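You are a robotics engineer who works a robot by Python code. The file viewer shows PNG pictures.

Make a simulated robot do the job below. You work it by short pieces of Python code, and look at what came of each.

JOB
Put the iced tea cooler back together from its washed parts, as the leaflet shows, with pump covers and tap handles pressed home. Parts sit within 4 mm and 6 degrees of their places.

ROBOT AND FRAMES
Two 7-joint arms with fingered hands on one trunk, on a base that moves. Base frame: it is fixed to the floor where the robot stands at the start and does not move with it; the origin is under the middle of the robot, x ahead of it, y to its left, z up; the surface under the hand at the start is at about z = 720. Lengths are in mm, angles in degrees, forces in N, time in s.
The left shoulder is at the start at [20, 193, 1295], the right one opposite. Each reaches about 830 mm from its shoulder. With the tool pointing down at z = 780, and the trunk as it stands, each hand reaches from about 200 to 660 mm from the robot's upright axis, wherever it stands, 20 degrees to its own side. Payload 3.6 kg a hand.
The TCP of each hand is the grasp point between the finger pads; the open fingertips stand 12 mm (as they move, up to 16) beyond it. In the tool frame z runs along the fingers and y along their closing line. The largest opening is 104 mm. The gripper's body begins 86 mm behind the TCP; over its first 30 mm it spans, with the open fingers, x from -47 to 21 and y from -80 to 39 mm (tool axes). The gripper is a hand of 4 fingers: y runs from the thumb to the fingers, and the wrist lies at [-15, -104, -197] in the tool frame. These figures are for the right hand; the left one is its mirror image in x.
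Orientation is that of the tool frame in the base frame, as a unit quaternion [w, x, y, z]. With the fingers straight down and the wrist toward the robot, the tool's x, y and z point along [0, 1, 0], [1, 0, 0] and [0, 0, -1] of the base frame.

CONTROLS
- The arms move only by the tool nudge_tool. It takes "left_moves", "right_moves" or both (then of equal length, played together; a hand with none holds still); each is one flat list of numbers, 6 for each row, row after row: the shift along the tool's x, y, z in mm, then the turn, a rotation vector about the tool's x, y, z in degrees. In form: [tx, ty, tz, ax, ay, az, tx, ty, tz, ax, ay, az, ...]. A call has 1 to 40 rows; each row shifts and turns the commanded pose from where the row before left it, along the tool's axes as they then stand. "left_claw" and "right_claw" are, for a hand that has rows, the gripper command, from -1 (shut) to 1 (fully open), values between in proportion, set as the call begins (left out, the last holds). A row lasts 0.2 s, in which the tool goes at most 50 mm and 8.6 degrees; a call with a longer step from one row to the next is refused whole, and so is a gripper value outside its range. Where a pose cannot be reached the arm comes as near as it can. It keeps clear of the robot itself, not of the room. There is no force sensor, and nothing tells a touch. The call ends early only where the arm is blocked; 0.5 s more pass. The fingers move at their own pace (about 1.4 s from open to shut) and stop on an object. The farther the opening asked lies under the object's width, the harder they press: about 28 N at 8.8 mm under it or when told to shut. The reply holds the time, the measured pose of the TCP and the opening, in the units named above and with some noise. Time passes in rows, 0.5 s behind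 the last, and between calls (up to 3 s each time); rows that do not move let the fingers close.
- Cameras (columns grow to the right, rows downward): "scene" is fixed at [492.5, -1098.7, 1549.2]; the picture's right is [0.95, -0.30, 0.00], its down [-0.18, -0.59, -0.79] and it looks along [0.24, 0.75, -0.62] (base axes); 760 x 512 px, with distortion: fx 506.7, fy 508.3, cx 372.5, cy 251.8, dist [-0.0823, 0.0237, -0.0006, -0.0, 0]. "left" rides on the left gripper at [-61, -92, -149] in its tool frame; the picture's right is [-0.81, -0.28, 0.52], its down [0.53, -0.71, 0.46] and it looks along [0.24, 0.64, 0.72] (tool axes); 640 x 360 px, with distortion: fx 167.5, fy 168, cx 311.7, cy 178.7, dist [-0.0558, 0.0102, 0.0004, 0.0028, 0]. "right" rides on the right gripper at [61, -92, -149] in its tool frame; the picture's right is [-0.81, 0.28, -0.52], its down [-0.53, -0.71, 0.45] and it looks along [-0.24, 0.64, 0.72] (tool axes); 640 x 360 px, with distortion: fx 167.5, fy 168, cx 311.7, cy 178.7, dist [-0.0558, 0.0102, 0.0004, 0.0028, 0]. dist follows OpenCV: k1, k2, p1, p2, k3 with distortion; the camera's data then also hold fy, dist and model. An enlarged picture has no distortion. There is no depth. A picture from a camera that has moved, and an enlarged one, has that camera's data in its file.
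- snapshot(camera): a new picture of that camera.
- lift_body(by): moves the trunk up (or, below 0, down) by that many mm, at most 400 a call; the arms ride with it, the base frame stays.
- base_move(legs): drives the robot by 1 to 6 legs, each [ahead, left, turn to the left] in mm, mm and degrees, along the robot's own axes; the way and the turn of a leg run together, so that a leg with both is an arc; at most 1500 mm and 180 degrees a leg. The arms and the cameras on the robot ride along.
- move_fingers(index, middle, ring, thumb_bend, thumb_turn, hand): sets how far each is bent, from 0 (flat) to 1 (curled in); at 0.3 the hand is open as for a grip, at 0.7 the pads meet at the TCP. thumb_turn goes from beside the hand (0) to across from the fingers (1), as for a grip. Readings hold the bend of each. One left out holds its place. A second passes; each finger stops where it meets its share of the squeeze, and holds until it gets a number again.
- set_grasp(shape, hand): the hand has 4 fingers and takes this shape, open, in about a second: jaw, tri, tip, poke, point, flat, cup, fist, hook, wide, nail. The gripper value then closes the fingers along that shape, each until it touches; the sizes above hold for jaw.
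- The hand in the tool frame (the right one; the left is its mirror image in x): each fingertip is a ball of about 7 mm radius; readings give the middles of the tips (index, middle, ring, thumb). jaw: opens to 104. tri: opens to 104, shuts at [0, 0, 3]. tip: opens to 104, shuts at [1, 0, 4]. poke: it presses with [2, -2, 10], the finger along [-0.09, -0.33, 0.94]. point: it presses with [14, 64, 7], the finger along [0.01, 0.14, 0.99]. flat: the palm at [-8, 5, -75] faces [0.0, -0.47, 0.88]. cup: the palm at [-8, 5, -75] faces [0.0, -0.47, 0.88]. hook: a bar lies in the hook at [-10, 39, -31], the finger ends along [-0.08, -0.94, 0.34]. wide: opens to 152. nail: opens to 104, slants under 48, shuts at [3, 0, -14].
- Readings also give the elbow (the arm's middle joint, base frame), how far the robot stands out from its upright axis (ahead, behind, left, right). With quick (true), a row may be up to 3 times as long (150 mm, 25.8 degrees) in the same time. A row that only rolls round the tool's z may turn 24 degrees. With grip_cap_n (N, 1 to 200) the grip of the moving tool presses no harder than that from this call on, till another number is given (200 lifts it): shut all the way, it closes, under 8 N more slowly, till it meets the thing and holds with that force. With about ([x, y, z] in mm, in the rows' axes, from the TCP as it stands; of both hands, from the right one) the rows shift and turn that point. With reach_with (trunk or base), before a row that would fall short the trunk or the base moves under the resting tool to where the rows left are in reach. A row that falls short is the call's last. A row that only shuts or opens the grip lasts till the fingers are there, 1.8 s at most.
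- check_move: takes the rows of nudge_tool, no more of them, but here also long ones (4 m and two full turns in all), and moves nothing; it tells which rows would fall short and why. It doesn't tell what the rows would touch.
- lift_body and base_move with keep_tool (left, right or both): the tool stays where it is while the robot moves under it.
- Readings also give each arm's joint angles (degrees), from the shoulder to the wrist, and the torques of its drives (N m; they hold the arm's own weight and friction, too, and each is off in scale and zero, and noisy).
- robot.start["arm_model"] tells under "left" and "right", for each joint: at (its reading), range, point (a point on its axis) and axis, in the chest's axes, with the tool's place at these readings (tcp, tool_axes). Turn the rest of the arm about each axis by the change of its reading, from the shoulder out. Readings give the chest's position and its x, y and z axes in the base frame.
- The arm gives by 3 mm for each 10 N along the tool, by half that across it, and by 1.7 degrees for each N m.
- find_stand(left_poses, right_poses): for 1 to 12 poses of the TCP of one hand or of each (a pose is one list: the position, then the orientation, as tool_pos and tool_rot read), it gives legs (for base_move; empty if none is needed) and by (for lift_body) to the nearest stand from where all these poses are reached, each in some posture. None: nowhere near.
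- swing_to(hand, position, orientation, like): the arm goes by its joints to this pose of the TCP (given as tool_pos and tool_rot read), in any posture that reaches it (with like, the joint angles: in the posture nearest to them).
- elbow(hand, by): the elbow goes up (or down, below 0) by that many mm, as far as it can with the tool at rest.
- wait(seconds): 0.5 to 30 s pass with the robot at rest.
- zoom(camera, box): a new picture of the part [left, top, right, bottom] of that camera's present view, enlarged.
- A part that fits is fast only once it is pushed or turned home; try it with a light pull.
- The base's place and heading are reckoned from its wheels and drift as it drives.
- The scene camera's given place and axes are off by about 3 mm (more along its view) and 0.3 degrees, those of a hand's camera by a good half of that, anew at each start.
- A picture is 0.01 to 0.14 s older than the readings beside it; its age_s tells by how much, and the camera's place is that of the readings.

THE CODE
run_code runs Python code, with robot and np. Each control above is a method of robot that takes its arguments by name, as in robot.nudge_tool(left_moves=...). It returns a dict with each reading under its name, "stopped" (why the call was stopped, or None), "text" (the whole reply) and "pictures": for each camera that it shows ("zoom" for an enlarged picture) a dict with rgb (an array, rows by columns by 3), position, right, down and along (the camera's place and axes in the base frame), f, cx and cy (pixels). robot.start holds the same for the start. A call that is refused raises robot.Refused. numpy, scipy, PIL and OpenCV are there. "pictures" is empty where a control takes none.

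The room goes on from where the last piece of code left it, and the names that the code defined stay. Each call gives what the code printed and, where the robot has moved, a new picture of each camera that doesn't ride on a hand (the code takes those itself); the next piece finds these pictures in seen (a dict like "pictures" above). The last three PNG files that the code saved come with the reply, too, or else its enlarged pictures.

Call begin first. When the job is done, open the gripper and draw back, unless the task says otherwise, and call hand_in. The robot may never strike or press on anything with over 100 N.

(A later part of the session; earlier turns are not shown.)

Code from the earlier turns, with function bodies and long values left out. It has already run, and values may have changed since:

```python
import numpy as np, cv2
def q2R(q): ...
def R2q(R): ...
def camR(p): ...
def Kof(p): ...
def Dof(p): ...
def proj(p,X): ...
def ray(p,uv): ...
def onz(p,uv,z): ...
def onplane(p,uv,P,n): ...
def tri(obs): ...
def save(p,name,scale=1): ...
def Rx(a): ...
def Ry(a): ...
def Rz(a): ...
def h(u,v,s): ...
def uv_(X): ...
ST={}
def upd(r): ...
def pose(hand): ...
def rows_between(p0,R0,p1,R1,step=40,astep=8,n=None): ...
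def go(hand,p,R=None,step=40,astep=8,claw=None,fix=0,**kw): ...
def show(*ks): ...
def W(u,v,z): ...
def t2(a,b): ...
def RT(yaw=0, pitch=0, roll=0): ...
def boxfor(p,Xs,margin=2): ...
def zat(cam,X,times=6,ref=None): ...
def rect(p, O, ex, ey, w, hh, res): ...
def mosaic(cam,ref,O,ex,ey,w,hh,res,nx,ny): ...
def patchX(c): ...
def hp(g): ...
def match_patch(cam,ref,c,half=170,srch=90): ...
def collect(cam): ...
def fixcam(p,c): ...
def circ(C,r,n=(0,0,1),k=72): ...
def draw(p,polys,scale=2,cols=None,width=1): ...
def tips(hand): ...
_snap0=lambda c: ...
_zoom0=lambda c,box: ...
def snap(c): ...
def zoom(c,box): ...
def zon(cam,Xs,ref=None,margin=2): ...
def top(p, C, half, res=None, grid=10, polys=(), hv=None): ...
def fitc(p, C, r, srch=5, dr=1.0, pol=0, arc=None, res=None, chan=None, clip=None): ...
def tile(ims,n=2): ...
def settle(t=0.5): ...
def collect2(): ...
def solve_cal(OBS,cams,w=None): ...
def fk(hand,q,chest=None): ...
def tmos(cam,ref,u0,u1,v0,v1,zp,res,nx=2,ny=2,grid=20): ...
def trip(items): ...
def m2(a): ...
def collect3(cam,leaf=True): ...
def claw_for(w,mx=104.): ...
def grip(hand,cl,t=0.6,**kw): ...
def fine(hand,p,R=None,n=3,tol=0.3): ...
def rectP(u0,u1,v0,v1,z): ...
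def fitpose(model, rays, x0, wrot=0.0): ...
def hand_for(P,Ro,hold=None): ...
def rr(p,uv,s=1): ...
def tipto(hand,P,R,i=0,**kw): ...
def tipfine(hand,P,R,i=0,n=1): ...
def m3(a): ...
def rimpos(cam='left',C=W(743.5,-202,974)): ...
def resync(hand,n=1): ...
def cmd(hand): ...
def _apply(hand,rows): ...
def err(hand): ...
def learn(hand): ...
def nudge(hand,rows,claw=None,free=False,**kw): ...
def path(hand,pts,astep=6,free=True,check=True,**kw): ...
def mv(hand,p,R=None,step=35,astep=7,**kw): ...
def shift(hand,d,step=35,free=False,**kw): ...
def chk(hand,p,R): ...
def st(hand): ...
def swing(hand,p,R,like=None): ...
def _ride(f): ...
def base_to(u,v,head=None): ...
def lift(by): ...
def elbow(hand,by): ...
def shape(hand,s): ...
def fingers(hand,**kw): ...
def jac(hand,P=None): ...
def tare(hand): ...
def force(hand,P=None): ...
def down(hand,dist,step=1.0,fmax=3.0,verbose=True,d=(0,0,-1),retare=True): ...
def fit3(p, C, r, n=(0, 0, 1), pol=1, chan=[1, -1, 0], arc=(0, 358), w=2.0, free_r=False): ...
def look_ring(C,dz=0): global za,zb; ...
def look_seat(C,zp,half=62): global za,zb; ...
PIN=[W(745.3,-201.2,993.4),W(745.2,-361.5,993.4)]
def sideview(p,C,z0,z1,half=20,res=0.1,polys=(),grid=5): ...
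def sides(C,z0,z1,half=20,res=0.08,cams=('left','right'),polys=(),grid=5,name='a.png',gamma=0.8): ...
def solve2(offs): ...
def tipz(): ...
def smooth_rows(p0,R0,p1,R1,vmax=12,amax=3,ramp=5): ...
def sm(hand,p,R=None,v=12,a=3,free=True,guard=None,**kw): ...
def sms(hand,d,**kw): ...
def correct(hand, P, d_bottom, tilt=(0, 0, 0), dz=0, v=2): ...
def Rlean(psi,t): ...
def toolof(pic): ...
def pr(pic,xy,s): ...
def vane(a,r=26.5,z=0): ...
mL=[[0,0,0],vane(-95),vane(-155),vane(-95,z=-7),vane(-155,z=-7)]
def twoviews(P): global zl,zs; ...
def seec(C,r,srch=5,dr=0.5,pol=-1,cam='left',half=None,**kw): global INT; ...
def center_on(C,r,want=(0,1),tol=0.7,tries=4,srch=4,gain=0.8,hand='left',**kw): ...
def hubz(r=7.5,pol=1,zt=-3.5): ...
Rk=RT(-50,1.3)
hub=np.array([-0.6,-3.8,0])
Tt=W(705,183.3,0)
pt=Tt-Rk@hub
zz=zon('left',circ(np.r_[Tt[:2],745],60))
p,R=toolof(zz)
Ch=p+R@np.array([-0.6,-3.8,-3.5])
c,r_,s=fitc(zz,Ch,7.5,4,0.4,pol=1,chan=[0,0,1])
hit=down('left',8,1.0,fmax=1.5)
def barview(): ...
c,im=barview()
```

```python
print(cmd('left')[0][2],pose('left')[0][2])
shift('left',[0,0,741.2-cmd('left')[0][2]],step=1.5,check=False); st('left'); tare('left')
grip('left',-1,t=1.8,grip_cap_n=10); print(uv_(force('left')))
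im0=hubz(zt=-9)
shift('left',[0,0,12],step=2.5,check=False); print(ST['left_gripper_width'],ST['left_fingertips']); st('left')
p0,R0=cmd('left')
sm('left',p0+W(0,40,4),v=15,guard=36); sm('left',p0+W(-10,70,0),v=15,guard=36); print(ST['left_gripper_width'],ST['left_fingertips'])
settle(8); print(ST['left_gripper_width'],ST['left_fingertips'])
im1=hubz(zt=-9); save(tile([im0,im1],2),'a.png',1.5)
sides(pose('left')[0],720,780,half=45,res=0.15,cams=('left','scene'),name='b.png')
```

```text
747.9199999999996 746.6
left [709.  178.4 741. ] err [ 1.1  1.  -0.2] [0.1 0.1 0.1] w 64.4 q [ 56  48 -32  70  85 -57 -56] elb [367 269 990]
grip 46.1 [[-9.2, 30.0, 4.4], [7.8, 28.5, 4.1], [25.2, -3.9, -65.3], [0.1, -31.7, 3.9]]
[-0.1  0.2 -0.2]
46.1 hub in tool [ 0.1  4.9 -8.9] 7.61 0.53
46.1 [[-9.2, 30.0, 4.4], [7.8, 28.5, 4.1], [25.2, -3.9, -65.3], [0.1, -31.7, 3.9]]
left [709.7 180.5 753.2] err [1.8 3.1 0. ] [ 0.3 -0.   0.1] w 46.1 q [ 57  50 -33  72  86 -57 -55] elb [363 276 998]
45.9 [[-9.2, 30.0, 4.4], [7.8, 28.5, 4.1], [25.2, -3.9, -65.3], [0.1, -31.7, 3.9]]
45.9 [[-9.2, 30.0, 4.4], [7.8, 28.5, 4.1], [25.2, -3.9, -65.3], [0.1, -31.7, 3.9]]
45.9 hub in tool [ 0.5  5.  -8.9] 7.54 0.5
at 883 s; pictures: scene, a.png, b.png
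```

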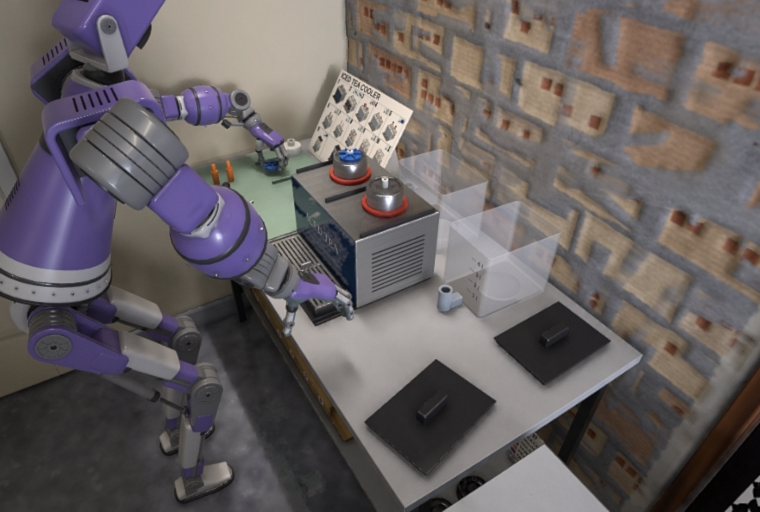

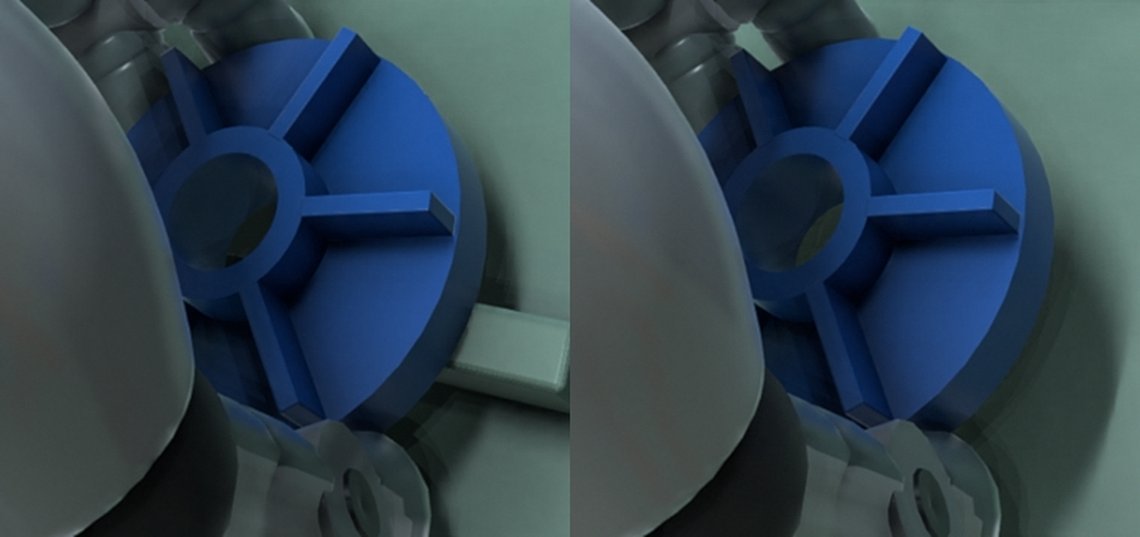

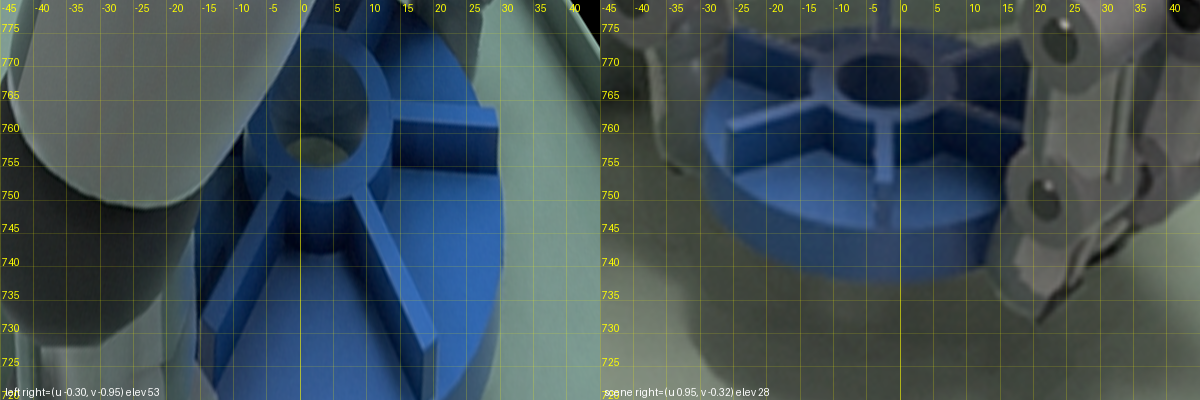

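```python
Rk=RT(-35,1.3)
sm('left',W(660,150,925),Rk,v=14,guard=42); st('left')
lift(110); st('left'); print(ST['left_fingertips'])
shift('right',[0,0,-100],step=25); st('right')
sm('left',W(700,0,1035),Rk,v=14,guard=42); st('left')
base_to(175,-296); st('left'); print(ST['left_fingertips'])
Tt=np.r_[PIN[1][:2],0]; pt=Tt-Rk@np.array([0.3,2,0]); pt[2]=1035
sm('left',pt,Rk,v=14,guard=42)
pt[2]=1012; sm('left',pt,Rk,v=6,guard=42); st('left'); print(ST['left_fingertips'])
P=np.r_[PIN[1][:2],1005]
zl=zat('left',P,5.5); zs=zoom('scene',boxfor(snap('scene'),np.vstack([circ(P+[0,0,30],45),circ(P+[0,0,-35],45)])))
save(zl,'a.png',2); save(zs,'b.png',1.5)
```

```text
left [661.5 150.9 923.9] err [ 1.3  0.8 -1. ] [ 0.1  0.2 -0.3] w 45.9 q [ 55  70 -25 111  79 -62  -7] elb [ 319  339 1080]
chest [ 171.  -142.3 1299.3]
left [ 659.7  151.1 1032.3] err [0. 0. 0.] [0. 0. 0.] w 45.8 q [ 47  59 -27  99  74 -68 -13] elb [ 308  312 1167]
[[-9.2, 30.0, 4.4], [7.8, 28.5, 4.1], [25.2, -3.9, -65.3], [0.1, -31.7, 3.9]]
right [ 477.1 -539.9  859.1] err [0.7 1.5 0.3] [ 0.1 -0.3  0. ] w 103.9 q [ 27  90 -68 115   0 -24  90] elb [ 206 -645 1274]
left [ 701.1   -2.  1037.9] err [ 0.5 -1.   1.5] [-0.  -0.1  0.1] w 46.0 q [ 58  38 -39  99  55 -74   4] elb [ 392  227 1134]
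base [ 172.9 -291.2] 13.2
left [ 705.9 -151.  1036.3] err [ 0.5 -1.   1.5] [-0.  -0.1  0.1] w 45.6 q [ 58  38 -39  99  55 -74   4] elb [ 399   75 1138]
[[-8.9, 28.5, 3.5], [9.2, 28.2, 3.9], [25.2, -3.9, -65.3], [0.5, -31.7, 3.2]]
left [ 742.8 -360.6 1012.7] err [-0.4  0.   0.5] [ 0.2  0.1 -0. ] w 45.5 q [ 68   6 -51  75  37 -71  14] elb [ 463  -88 1137]
[[-8.9, 28.5, 3.5], [9.2, 28.2, 3.9], [25.2, -3.9, -65.3], [0.2, -31.2, 3.0]]
at 904 s; pictures: scene, a.png, b.png
```

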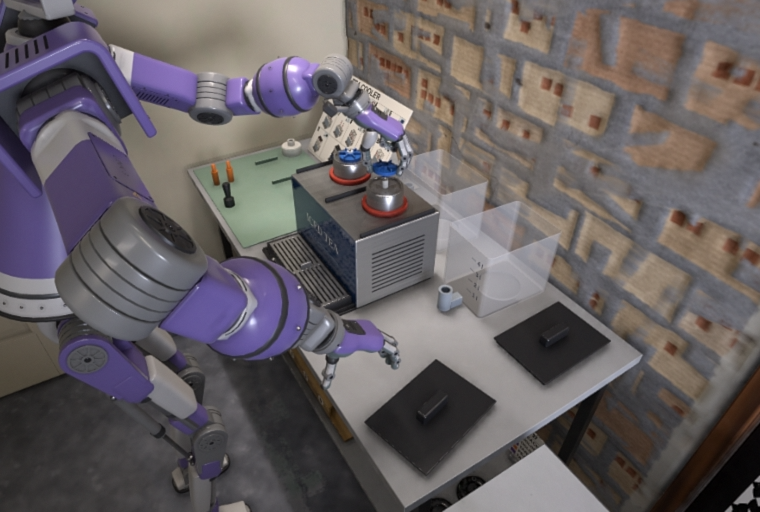

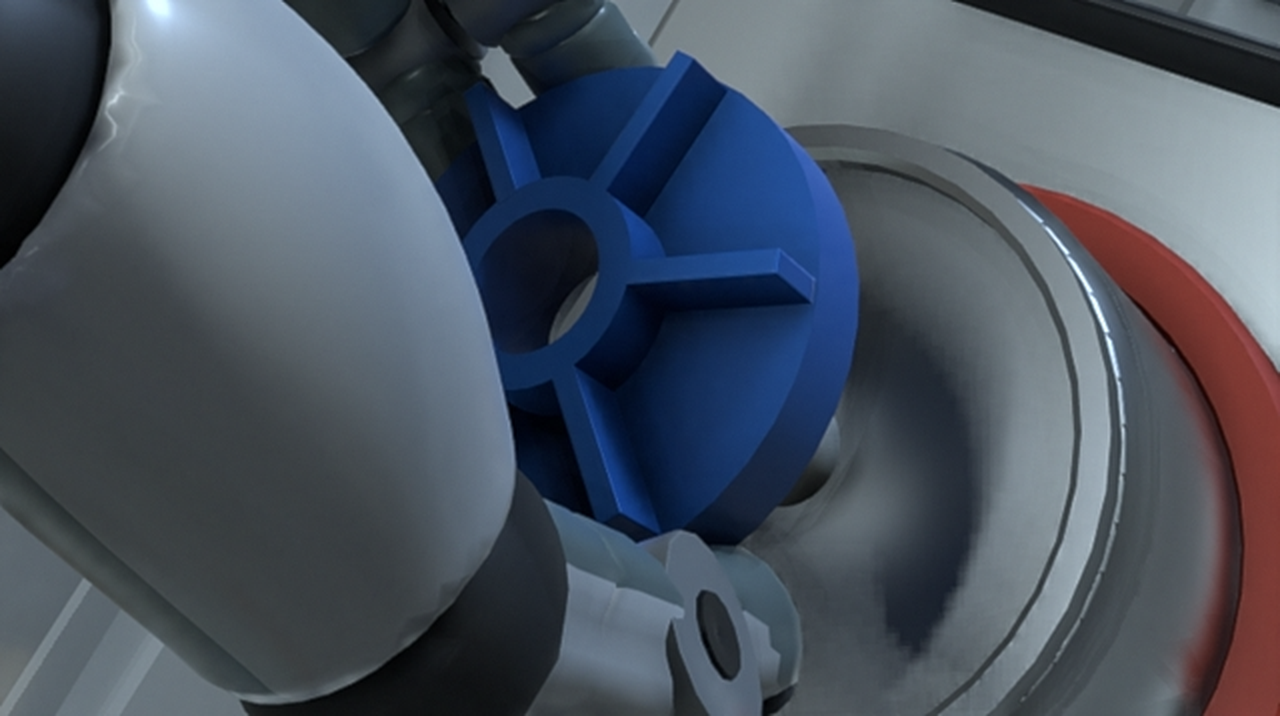

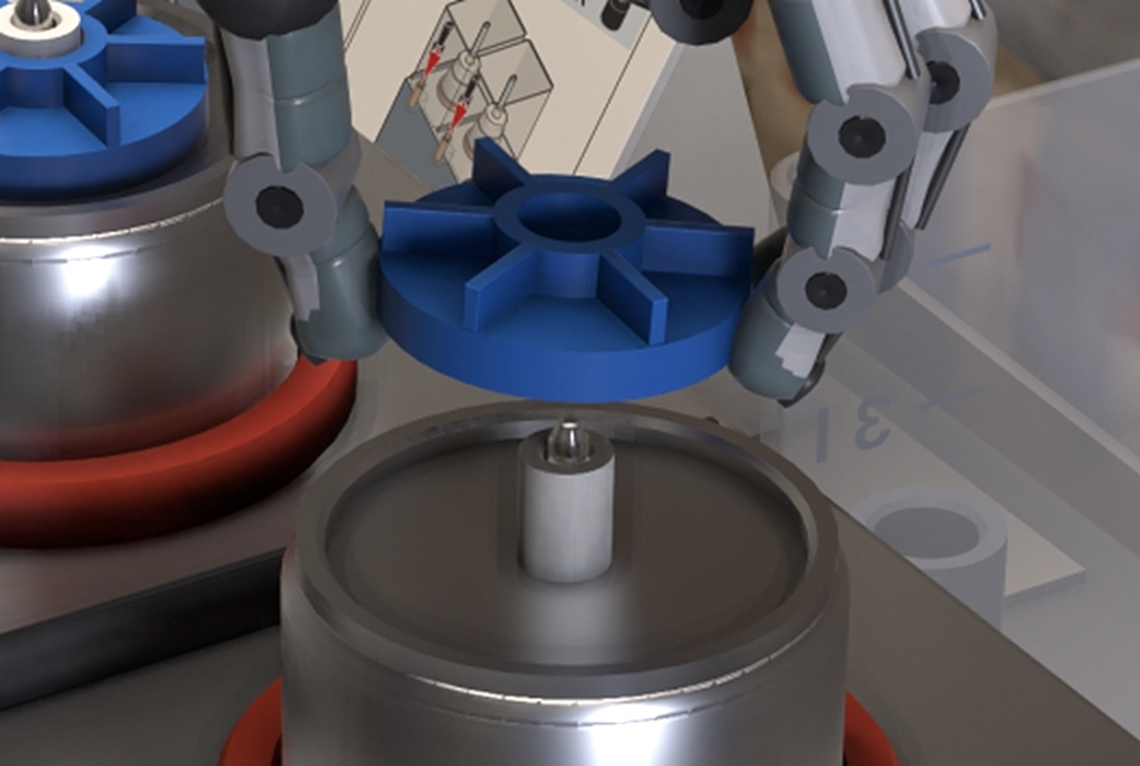

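```python
mS=[[0,0,0],vane(145),vane(-155),vane(-95),vane(85),vane(25),vane(-35),vane(-155,z=-7),vane(-95,z=-7)]
rS=[pr(zs,q,1.5) for q in [(570,213),(386,205),(471,288),(659,302),(482,138),(664,151),(753,230),(470,330),(657,343)]]
x,e=fitpose(mS,rS,np.r_[745,-361,1016,0,0,0.]); print(np.round(x,1),e)
rL=[pr(zl,q,2) for q in [(535,281),(686,53),(779,260),(721,88),(814,290)]]
x,e=fitpose(mL,rL,np.r_[745,-361,1016,0,0,0.]); print(np.round(x,1),e)
sides(np.r_[PIN[1][:2],0],945,1035,half=45,res=0.12,cams=('left','scene'))
```

```text
[ 749.3 -355.3 1024.6    1.2    2.9    1.7] 0.5246531349087036
[ 744.1 -361.8 1027.6    1.4    3.7    1.6] 0.08645440521064618
at 904 s; pictures: a.png
```

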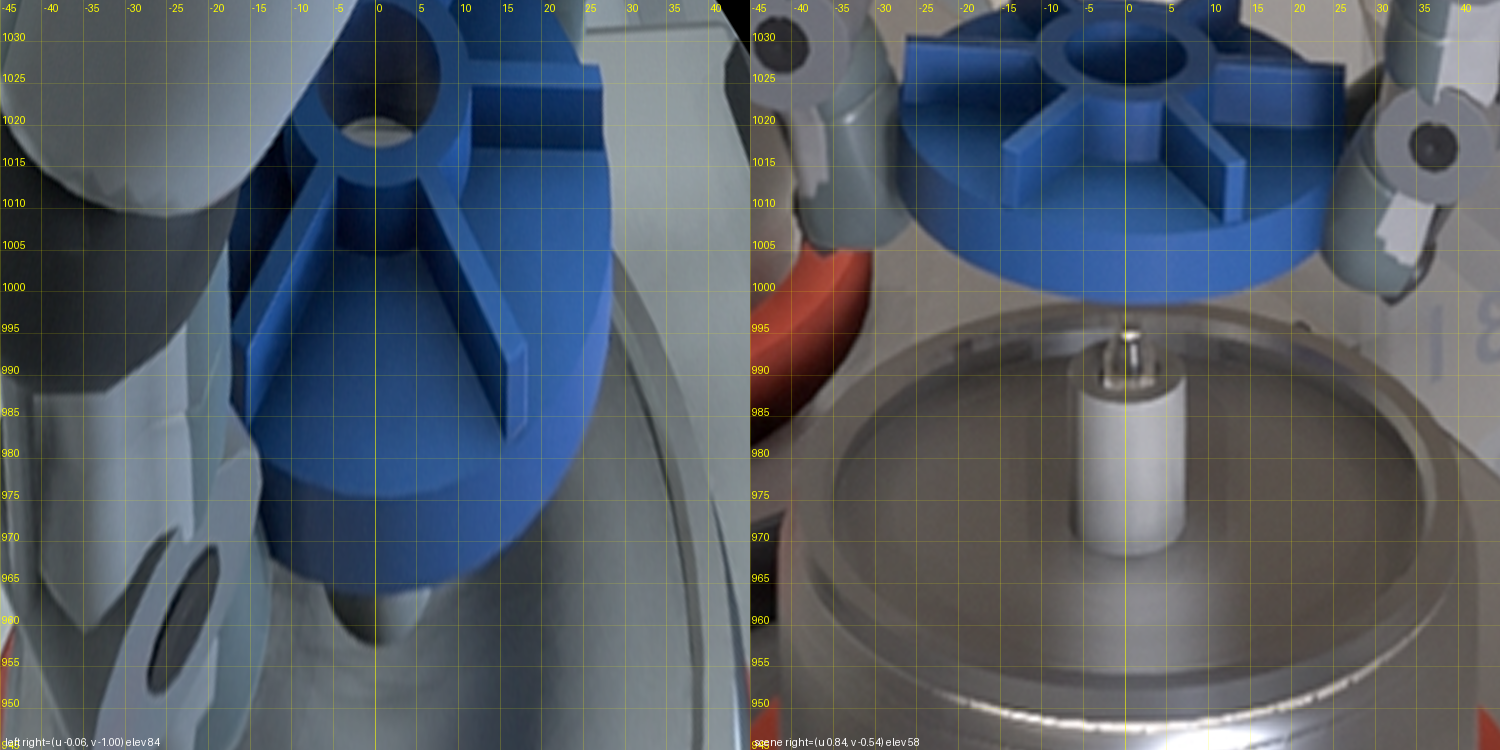

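```python
d=solve2({'left':-0.1,'scene':-1.1}); print(uv_(d))
correct('left',W(744.2,-361.2,1013.3),d,tilt=W(0.057,-0.023,0),dz=-15,v=3); st('left'); print(ST['left_fingertips'])
sides(np.r_[PIN[1][:2],0],945,1025,half=45,res=0.12,cams=('left','scene'))
```

```text
[-1.2  0.2  0. ]
left [ 744.5 -360.8  999.2] err [0.  0.  2.1] [ 0.1  0.3 -0. ] w 45.5 q [ 65   8 -52  77  34 -67  15] elb [ 455  -79 1122]
[[-8.9, 28.5, 3.5], [9.2, 28.2, 3.9], [25.2, -3.9, -65.3], [0.2, -31.2, 3.0]]
at 907 s; pictures: scene, a.png
```

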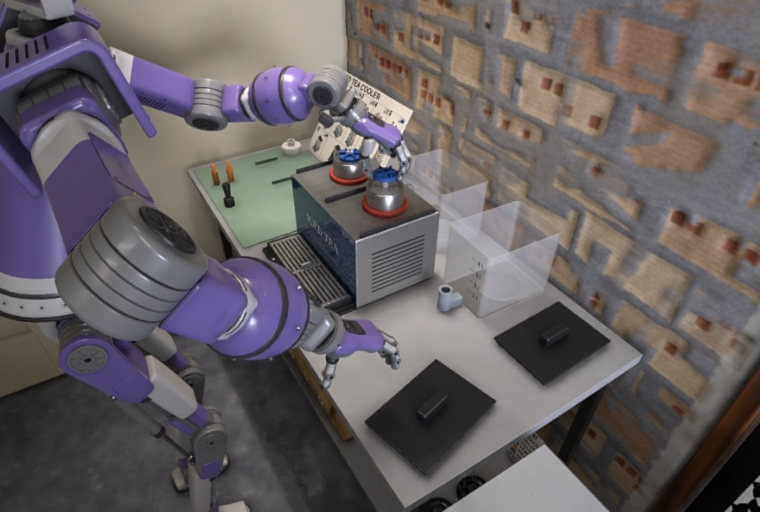

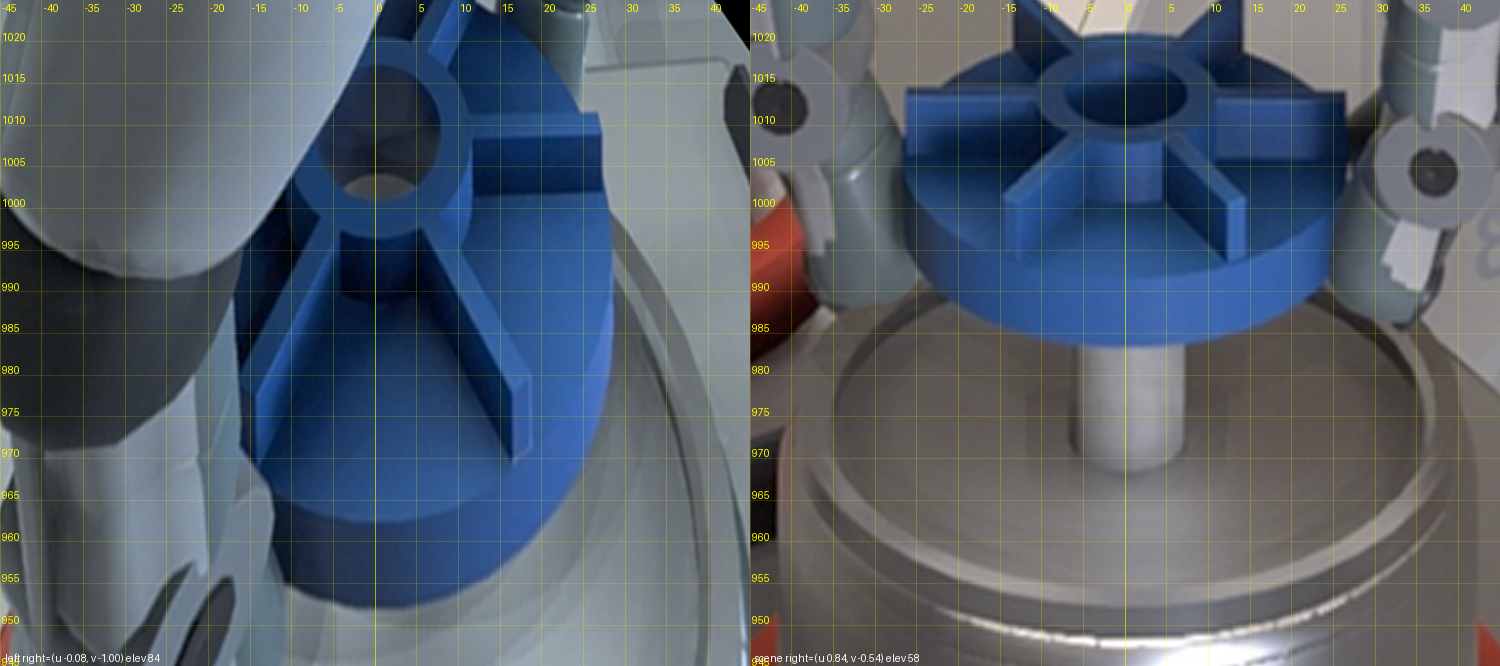

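```python
shift('left',solve2({'left':0.2,'scene':0.3})+[0,0,-6],step=2,check=False)
hit=down('left',8,1.0,fmax=2.0); print(hit,ST['left_gripper_width'],ST['left_fingertips'])
sides(np.r_[PIN[1][:2],0],945,1025,half=45,res=0.12,cams=('left','scene'))
```

```text
cmd z 990.1 z 993.0 err [ 1.2 -0.2  2.9] F [-0.4  0.5  0.4]
  cmd z 989.1 z 992.2 err [0.2 1.4 3.1] F [ 0.2 -0.  -0.4]
  cmd z 988.1 z 989.2 err [ 1.2 -0.8  1.1] F [-0.2  0.2  0.1]
  cmd z 987.1 z 989.3 err [ 1.2 -0.9  2.2] F [ 0.7 -0.3 -0.7]
  cmd z 986.1 z 987.8 err [0.6 0.2 1.7] F [-0.3  0.3  0.2]
  cmd z 985.1 z 986.0 err [ 1.  -1.2  0.9] F [-0.3  0.4  0.2]
  cmd z 984.1 z 984.1 err [-0.1 -1.  -0. ] F [ 0.4  0.  -0.4]
  cmd z 983.1 z 984.1 err [-0.1 -1.1  1. ] F [ 0.4 -0.1 -0.5]
False 45.8 [[-8.9, 28.5, 3.5], [9.2, 28.2, 3.9], [25.2, -3.9, -65.3], [0.4, -31.8, 2.7]]
at 911 s; pictures: scene, a.png
```

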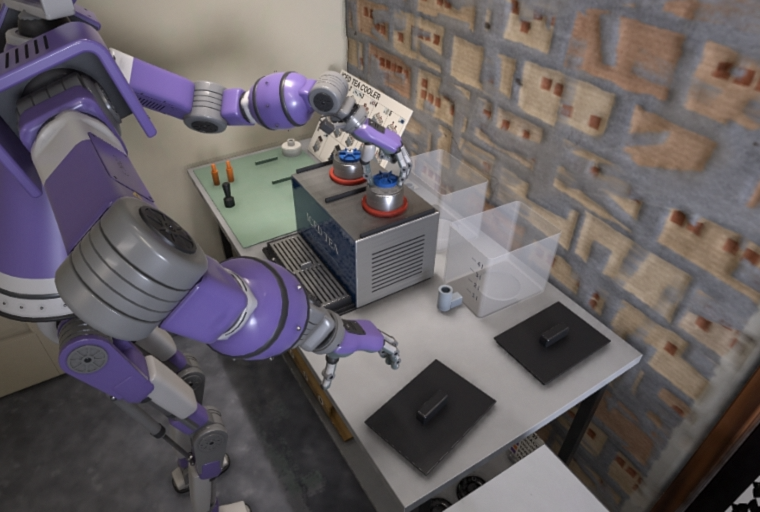

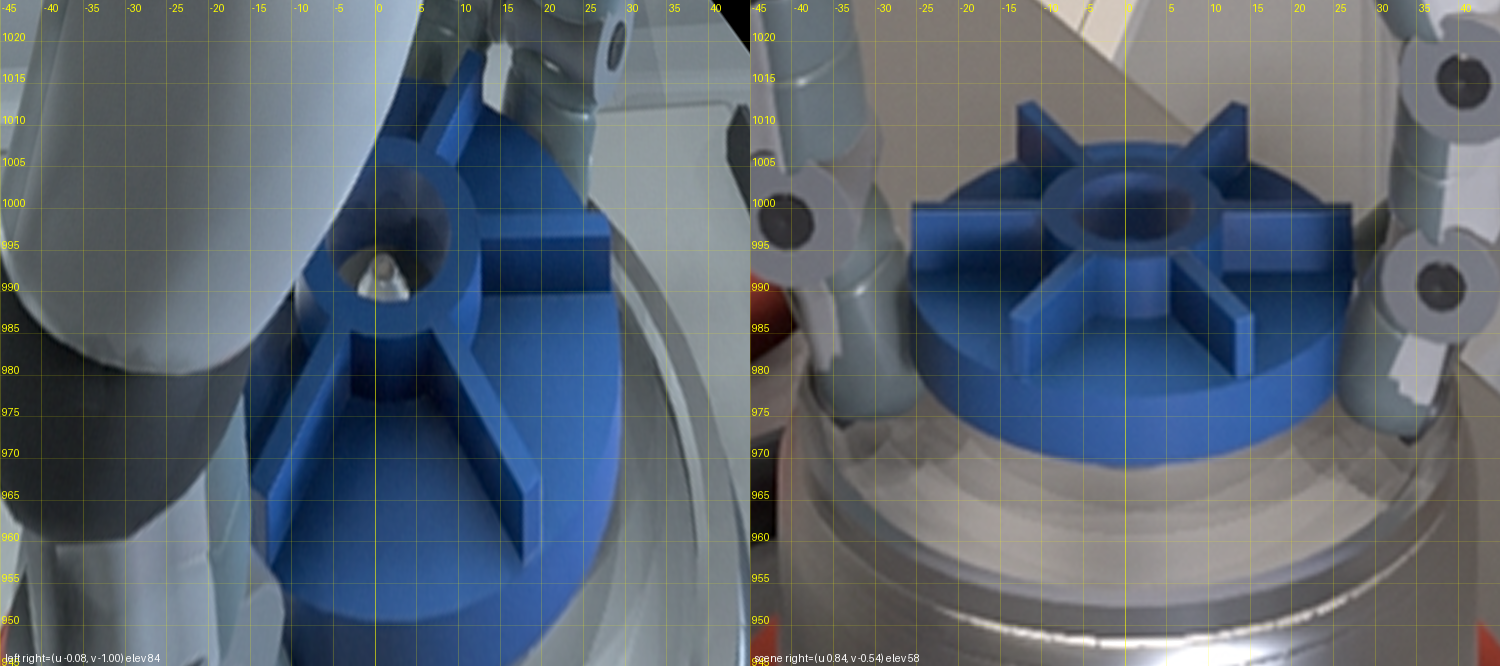

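```python
grip('left',claw_for(70),t=1.2)
shift('left',[0,0,35],step=6); 
sides(np.r_[PIN[1][:2],0],945,1025,half=45,res=0.12,cams=('left','scene'))
```

```text
grip 72.2 [[-8.5, 42.0, 4.2], [9.0, 42.3, 3.3], [25.4, -7.3, -56.3], [0.4, -45.4, 2.9]]
at 916 s; pictures: scene, a.png
```

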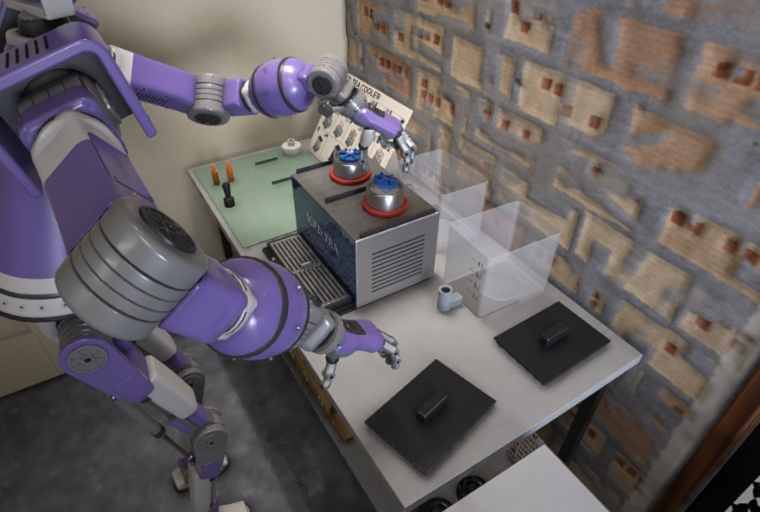

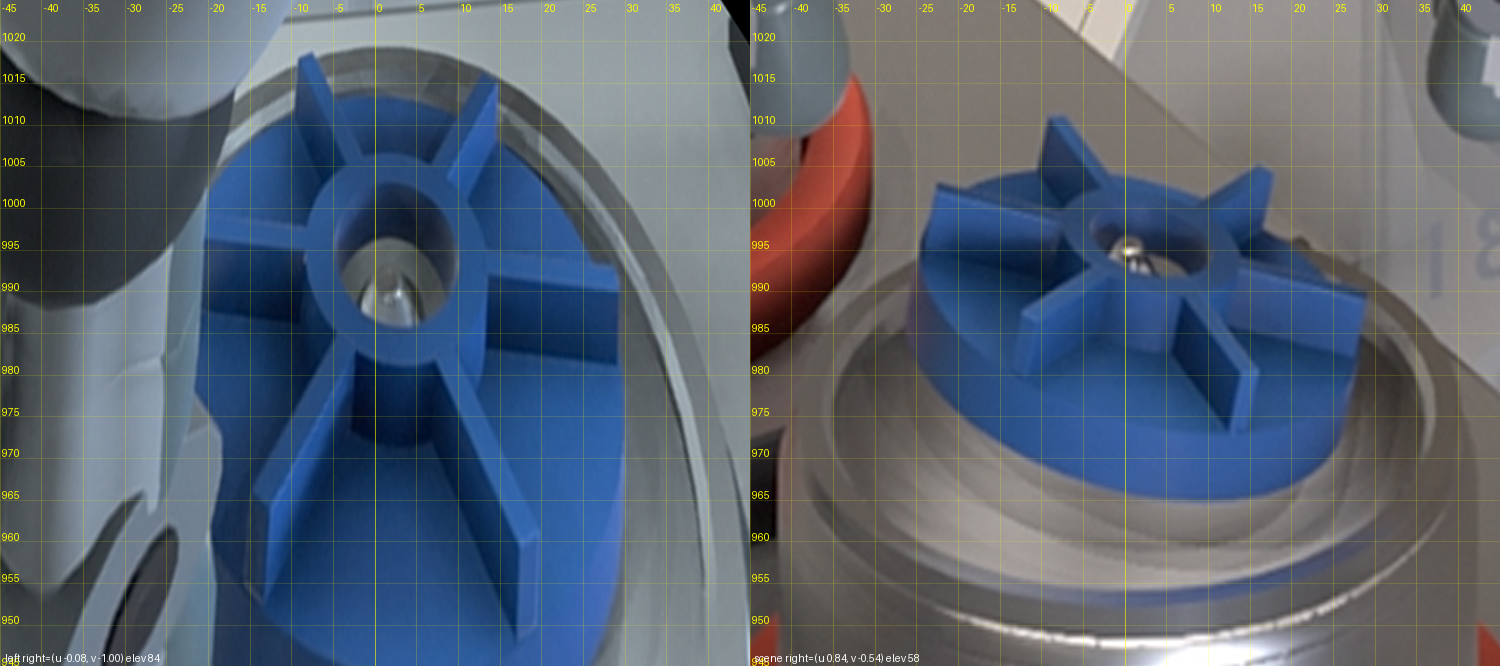

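```python
Rk=RT(-35,0)
th=np.array(ST['left_fingertips'][3]); dirh=W(np.cos(np.radians(145)),np.sin(np.radians(145)),0)
tgt=np.r_[PIN[1][:2],1014]+dirh*20
print(uv_(tgt-Rk@th))
mv('left',tgt-Rk@th,Rk,step=6,astep=2)
shift('left',[0,0,-4],step=2,check=False)
hit=down('left',9,1.5,fmax=3.0); print(hit,uv_(tips('left')[3]))
sides(np.r_[PIN[1][:2],0],945,1025,half=45,res=0.12,cams=('left','scene'))
```

```text
[ 764.3 -374.8 1016.7]
  cmd z 1011.3 z 1012.6 err [ 0.  -0.7  1.3] F [-0.7  0.6  0.8]
  cmd z 1009.8 z 1010.4 err [ 1.2 -0.8  0.6] F [-0.2  0.3  0.4]
  cmd z 1008.3 z 1010.0 err [ 0.4 -0.5  1.7] F [-0.3  0.3  0.7]
  cmd z 1006.8 z 1007.1 err [-0.9 -0.4  0.3] F [-0.1  0.2  0. ]
  cmd z 1005.3 z 1006.0 err [-0.8 -0.4  0.7] F [-0.2  0.   0.1]
  cmd z 1003.8 z 1005.2 err [ 0.8 -0.3  1.4] F [-0.   0.5 -0.2]
False [ 730.  -350.4 1002.5]
at 923 s; pictures: scene, a.png
```

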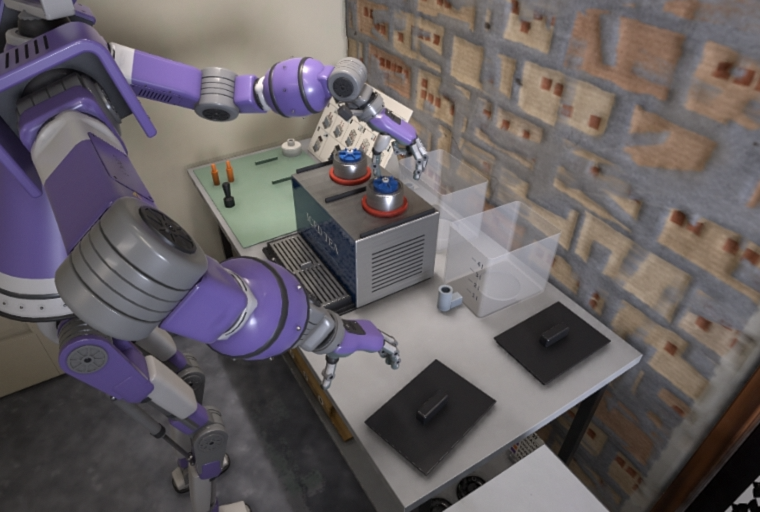

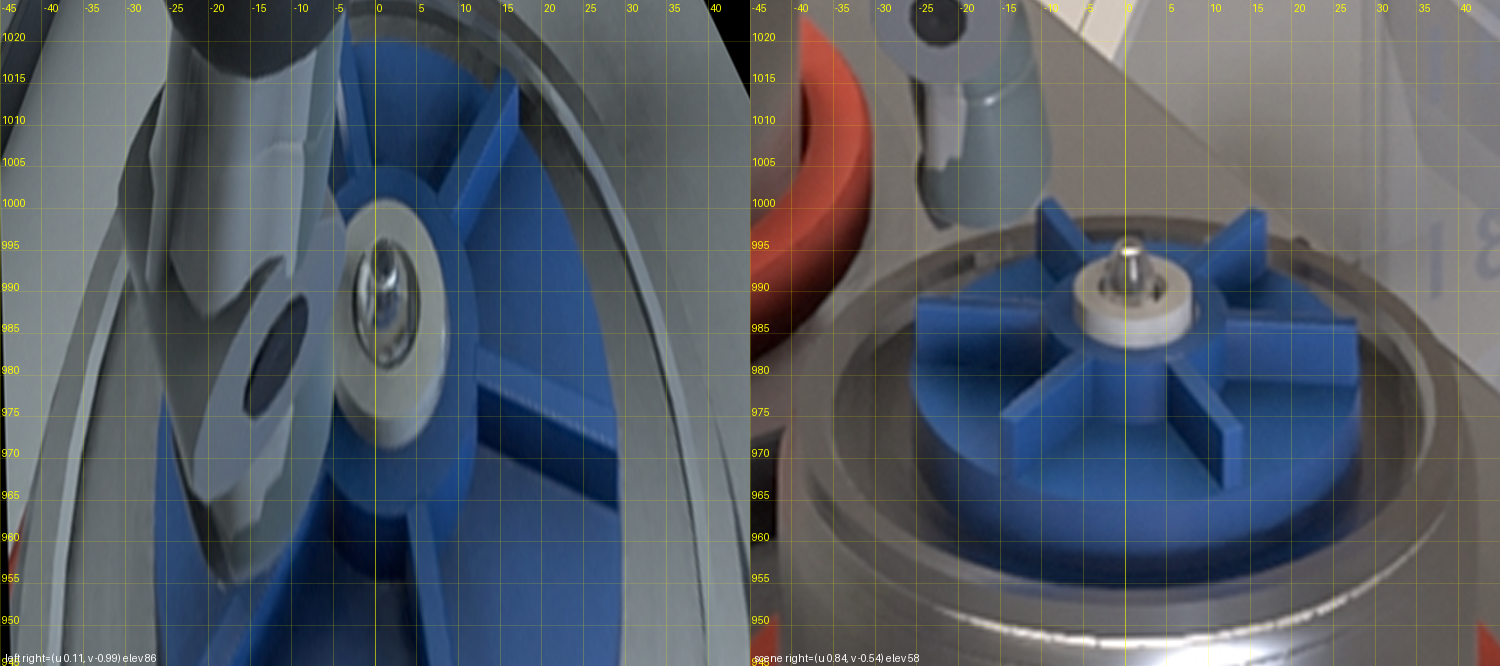

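```python
path('left',[(cmd('left')[0]+[0,0,35],None,12),(W(660,-60,1040),RT(-10),30)])
base_to(175,-140); st('left')
shift('right',[0,0,100],step=25)
lift(-110); st('right'); st('left')
Rk=RT(0,0)
path('left',[(W(760,138,900),Rk,25),(W(803,138,815),Rk,20)]); st('left')
P=W(806,138,755)
zl=zat('left',P,4); save(zl,'a.png',2)
P2=W(808,349,755); zs=zat('scene',P2,6); save(zs,'b.png',1.3)
```

```text
base [ 175.4 -134.6] 13.5
left [ 662.1   96.4 1042.4] err [ 2.  -1.9  2.2] [-0.   0.  -0.1] w 68.6 q [ 49  50 -31 114  46 -81  29] elb [ 340  287 1140]
chest [ 226.  -135.9 1183.9]
right [ 484.3 -533.5  849.8] err [0. 0. 0.] [0. 0. 0.] w 103.9 q [ 56 114 -78 134   7 -22  88] elb [ 205 -626 1262]
left [660.1  97.5 934. ] err [0. 0. 0.] [0. 0. 0.] w 68.6 q [ 55  51 -20 125  46 -88  30] elb [ 360  291 1005]
left [802.5 135.7 815.1] err [-0.3 -1.1  0. ] [-0.1  0.1  0.1] w 68.6 q [ 64  34 -29  82  33 -66  20] elb [418 220 981]
at 935 s; pictures: scene, a.png, b.png
```

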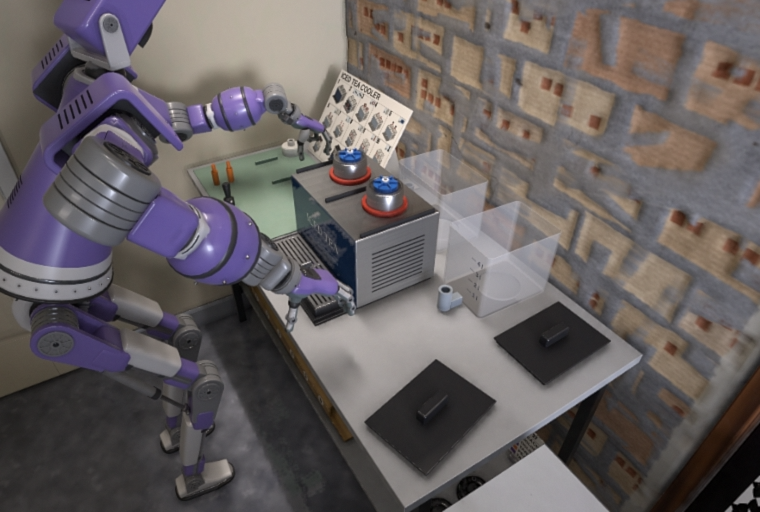

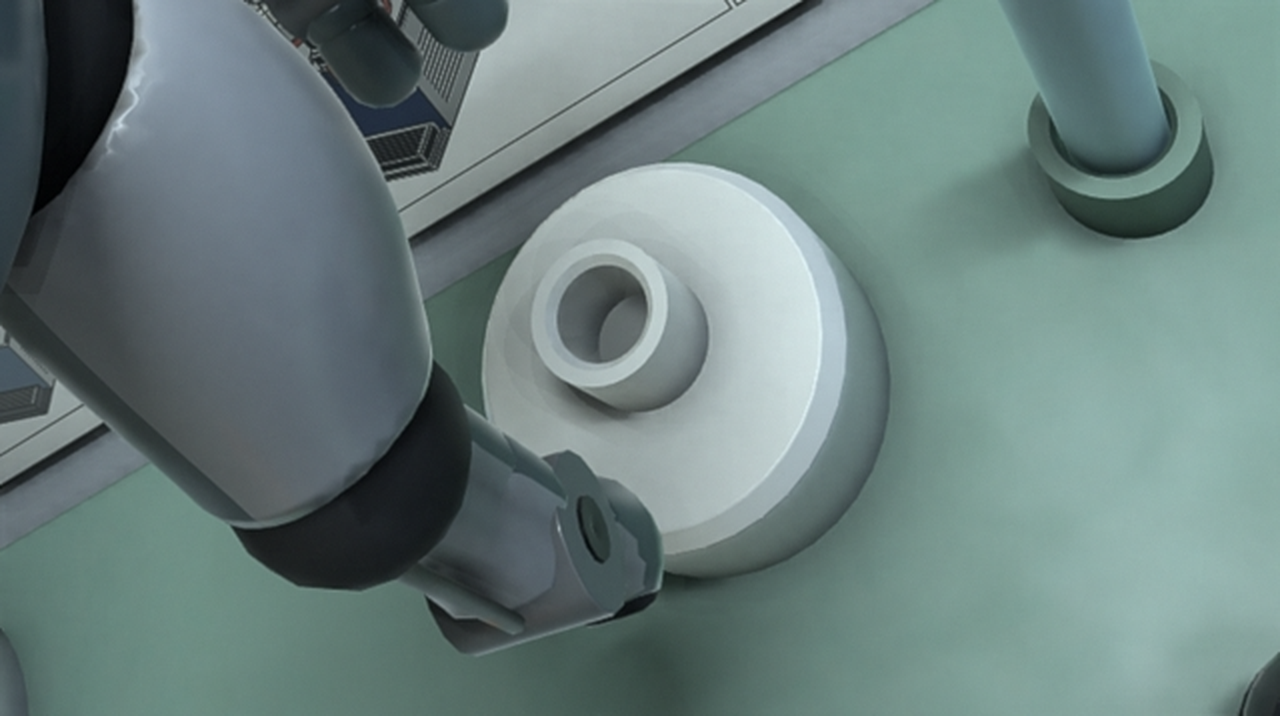

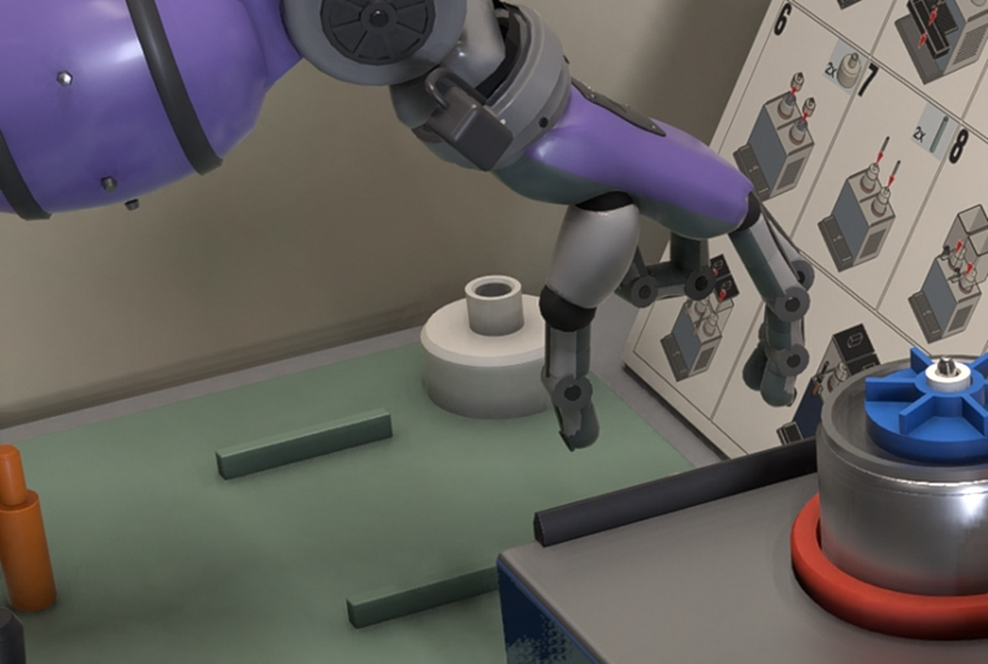

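```python
def fitcirc_px(pic,pts,s,z):
    X=np.array([onz(pic,[(a+.5)/s-.5,(b+.5)/s-.5],z) for a,b in pts])[:,:2]
    A=np.c_[2*X,np.ones(len(X))]; sol=np.linalg.lstsq(A,(X**2).sum(1),rcond=None)[0]; c=sol[:2]; r=np.sqrt(sol[2]+c@c)
    return np.r_[c,z],r,np.abs(np.linalg.norm(X-c,axis=1)-r).max()
def show_c(t): print(uv_(t[0]),round(t[1],2),round(t[2],2))
base_pts=[(889,380),(880,445),(850,500),(800,550),(745,573),(700,578)]
show_c(fitcirc_px(zl,base_pts,2,725))
for z in [752,754,756,758]:
    show_c(fitcirc_px(zl,[(820,340),(805,255),(760,195),(680,167),(805,415),(760,485),(700,522)],2,z))
for z in [770,772,774,776]:
    show_c(fitcirc_px(zl,[(532,320),(550,265),(610,239),(655,265),(667,310),(645,365),(595,388),(550,370)],2,z))
    show_c(fitcirc_px(zl,[(558,320),(575,280),(612,265),(640,282),(648,310),(632,350),(598,364),(568,350)],2,z))
for z in [748,750,752]:
    show_c(fitcirc_px(zl,[(846,345),(835,270),(800,215),(826,440),(780,505),(720,543)],2,z))
```

```text
[808.5 136.8 725. ] 36.4 0.18
[809.  137.3 752. ] 33.24 0.48
[808.1 136.8 754. ] 32.93 0.47
[807.2 136.2 756. ] 32.62 0.47
[806.3 135.6 758. ] 32.31 0.46
[808.6 137.3 770. ] 12.84 0.33
[807.7 136.7 770. ] 8.46 0.12
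[807.6 136.7 772. ] 12.71 0.33
[806.7 136.1 772. ] 8.37 0.11
[806.6 136.1 774. ] 12.58 0.32
[805.7 135.4 774. ] 8.29 0.11
[805.6 135.5 776. ] 12.45 0.32
[804.7 134.8 776. ] 8.2 0.11
[808.9 137.4 748. ] 36.3 0.26
[808.  136.9 750. ] 35.97 0.26
[807.1 136.3 752. ] 35.64 0.26
at 935 s; pictures: none, as the robot has not moved
```

```python
grip('left',claw_for(52))
path('left',[(W(807.5,137.5,790),Rk,8)])
c,im=center_on(W(808,137,770),12.8,want=(0,0),srch=4,tries=1,dr=0.4,pol=0,half=40)
shift('left',[0,0,768-cmd('left')[0][2]],step=4)
c,im=center_on(c,12.8,want=(0,0),srch=4,dr=0.4,pol=0,half=40)
hit=down('left',6,1.0,fmax=2.0); print(hit, tips('left')[:,2])
save(im,'a.png')
```

```text
grip 51.9 [[-9.0, 32.8, 4.3], [9.2, 33.4, 4.2], [25.4, -7.3, -56.3], [0.3, -34.2, 2.0]]
seen [808.3 135.8 770. ] 12.64 0.6 in tool [ 1.   0.2 17.8]
seen [810.  137.2 770. ] 12.84 0.61 in tool [ 1.5  1.2 19. ]
seen [808.6 137.1 770. ] 12.75 0.52 in tool [ 0.4  2.2 -4.3]
seen [809.3 138.1 770. ] 12.77 0.54 in tool [ 0.7  0.6 -3.7]
seen [810.  138.2 770. ] 12.86 0.56 in tool [ 0.4  0.3 -3.2]
  cmd z 767.0 z 767.1 err [ 0.7 -0.4  0.1] F [-0.7 -0.3  1. ]
  cmd z 766.0 z 765.2 err [ 0.2 -0.3 -0.8] F [-0.3 -0.3  1. ]
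  cmd z 765.0 z 765.1 err [ 0.2 -0.3  0.1] F [-1.9 -0.7  2.7]
True [760.7 760.8 821.4 763.2]
at 943 s; pictures: scene, a.png
```

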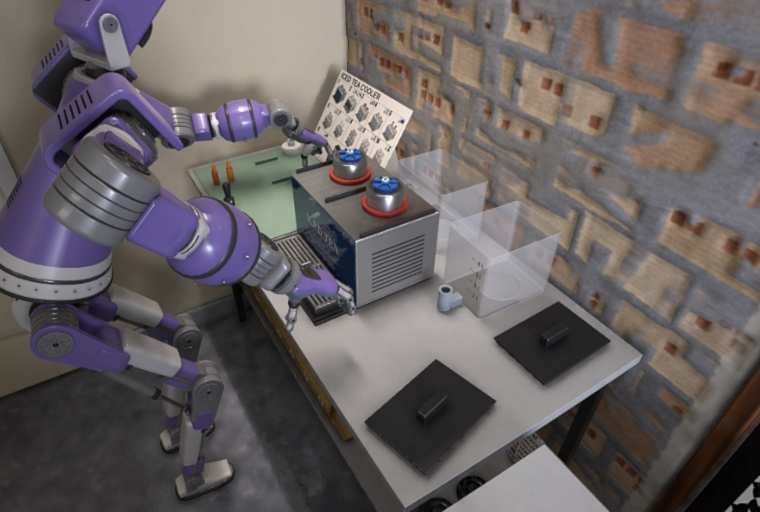

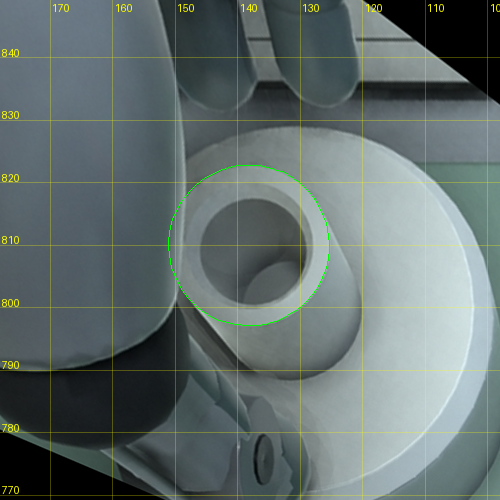

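```python
shift('left',[0,0,1.2],step=1,check=False); tare('left')
grip('left',-1,t=1.8,grip_cap_n=10); print(uv_(force('left')))
def neckz(zt=-4.5,r=12.8):
    ref=snap('left'); p,R=toolof(ref); zz=zat('left',p+R@np.array([0,0,12]),4.5,ref); p,R=toolof(zz); C=p+R@np.array([0,0,zt]); c,r_,s=fitc(zz,C,r,6,0.4,pol=0); print(ST['left_gripper_width'],'neck in tool',R.T@(c-p),round(r_,2),round(s,2)); return zz['rgb'][:,120:540]
im0=neckz()
shift('left',[0,0,14],step=2.5,check=False); print(ST['left_gripper_width'],ST['left_fingertips'],uv_(force('left'))); st('left')
settle(6); print(ST['left_gripper_width'],ST['left_fingertips'])
im1=neckz(); save(tile([im0,im1],2),'a.png',1.5)
```

```text
grip 20.4 [[-9.9, 14.9, 3.0], [8.8, 11.8, 2.7], [25.8, -3.5, -64.7], [0.1, -18.6, 1.9]]
[1.4 0.3 2.4]
20.4 neck in tool [-1.7  3.3 -4.5] 12.76 0.73
18.9 [[-9.9, 14.9, 3.0], [8.9, 11.5, 3.2], [24.4, -3.6, -66.4], [-0.9, -18.8, 2.0]] [ 1.6  0.2 -1.8]
left [813.1 138.8 779.3] err [ 2.5 -0.2 -0.9] [-0.1 -0.3  0. ] w 18.9 q [ 64  32 -30  74  32 -60  17] elb [424 210 970]
16.2 [[-9.9, 14.9, 3.0], [8.0, 11.0, 3.2], [24.4, -3.6, -66.4], [-0.9, -19.6, 2.6]]
16.2 neck in tool [-2.5  1.7 -4.5] 12.84 0.64
at 954 s; pictures: scene, a.png
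```

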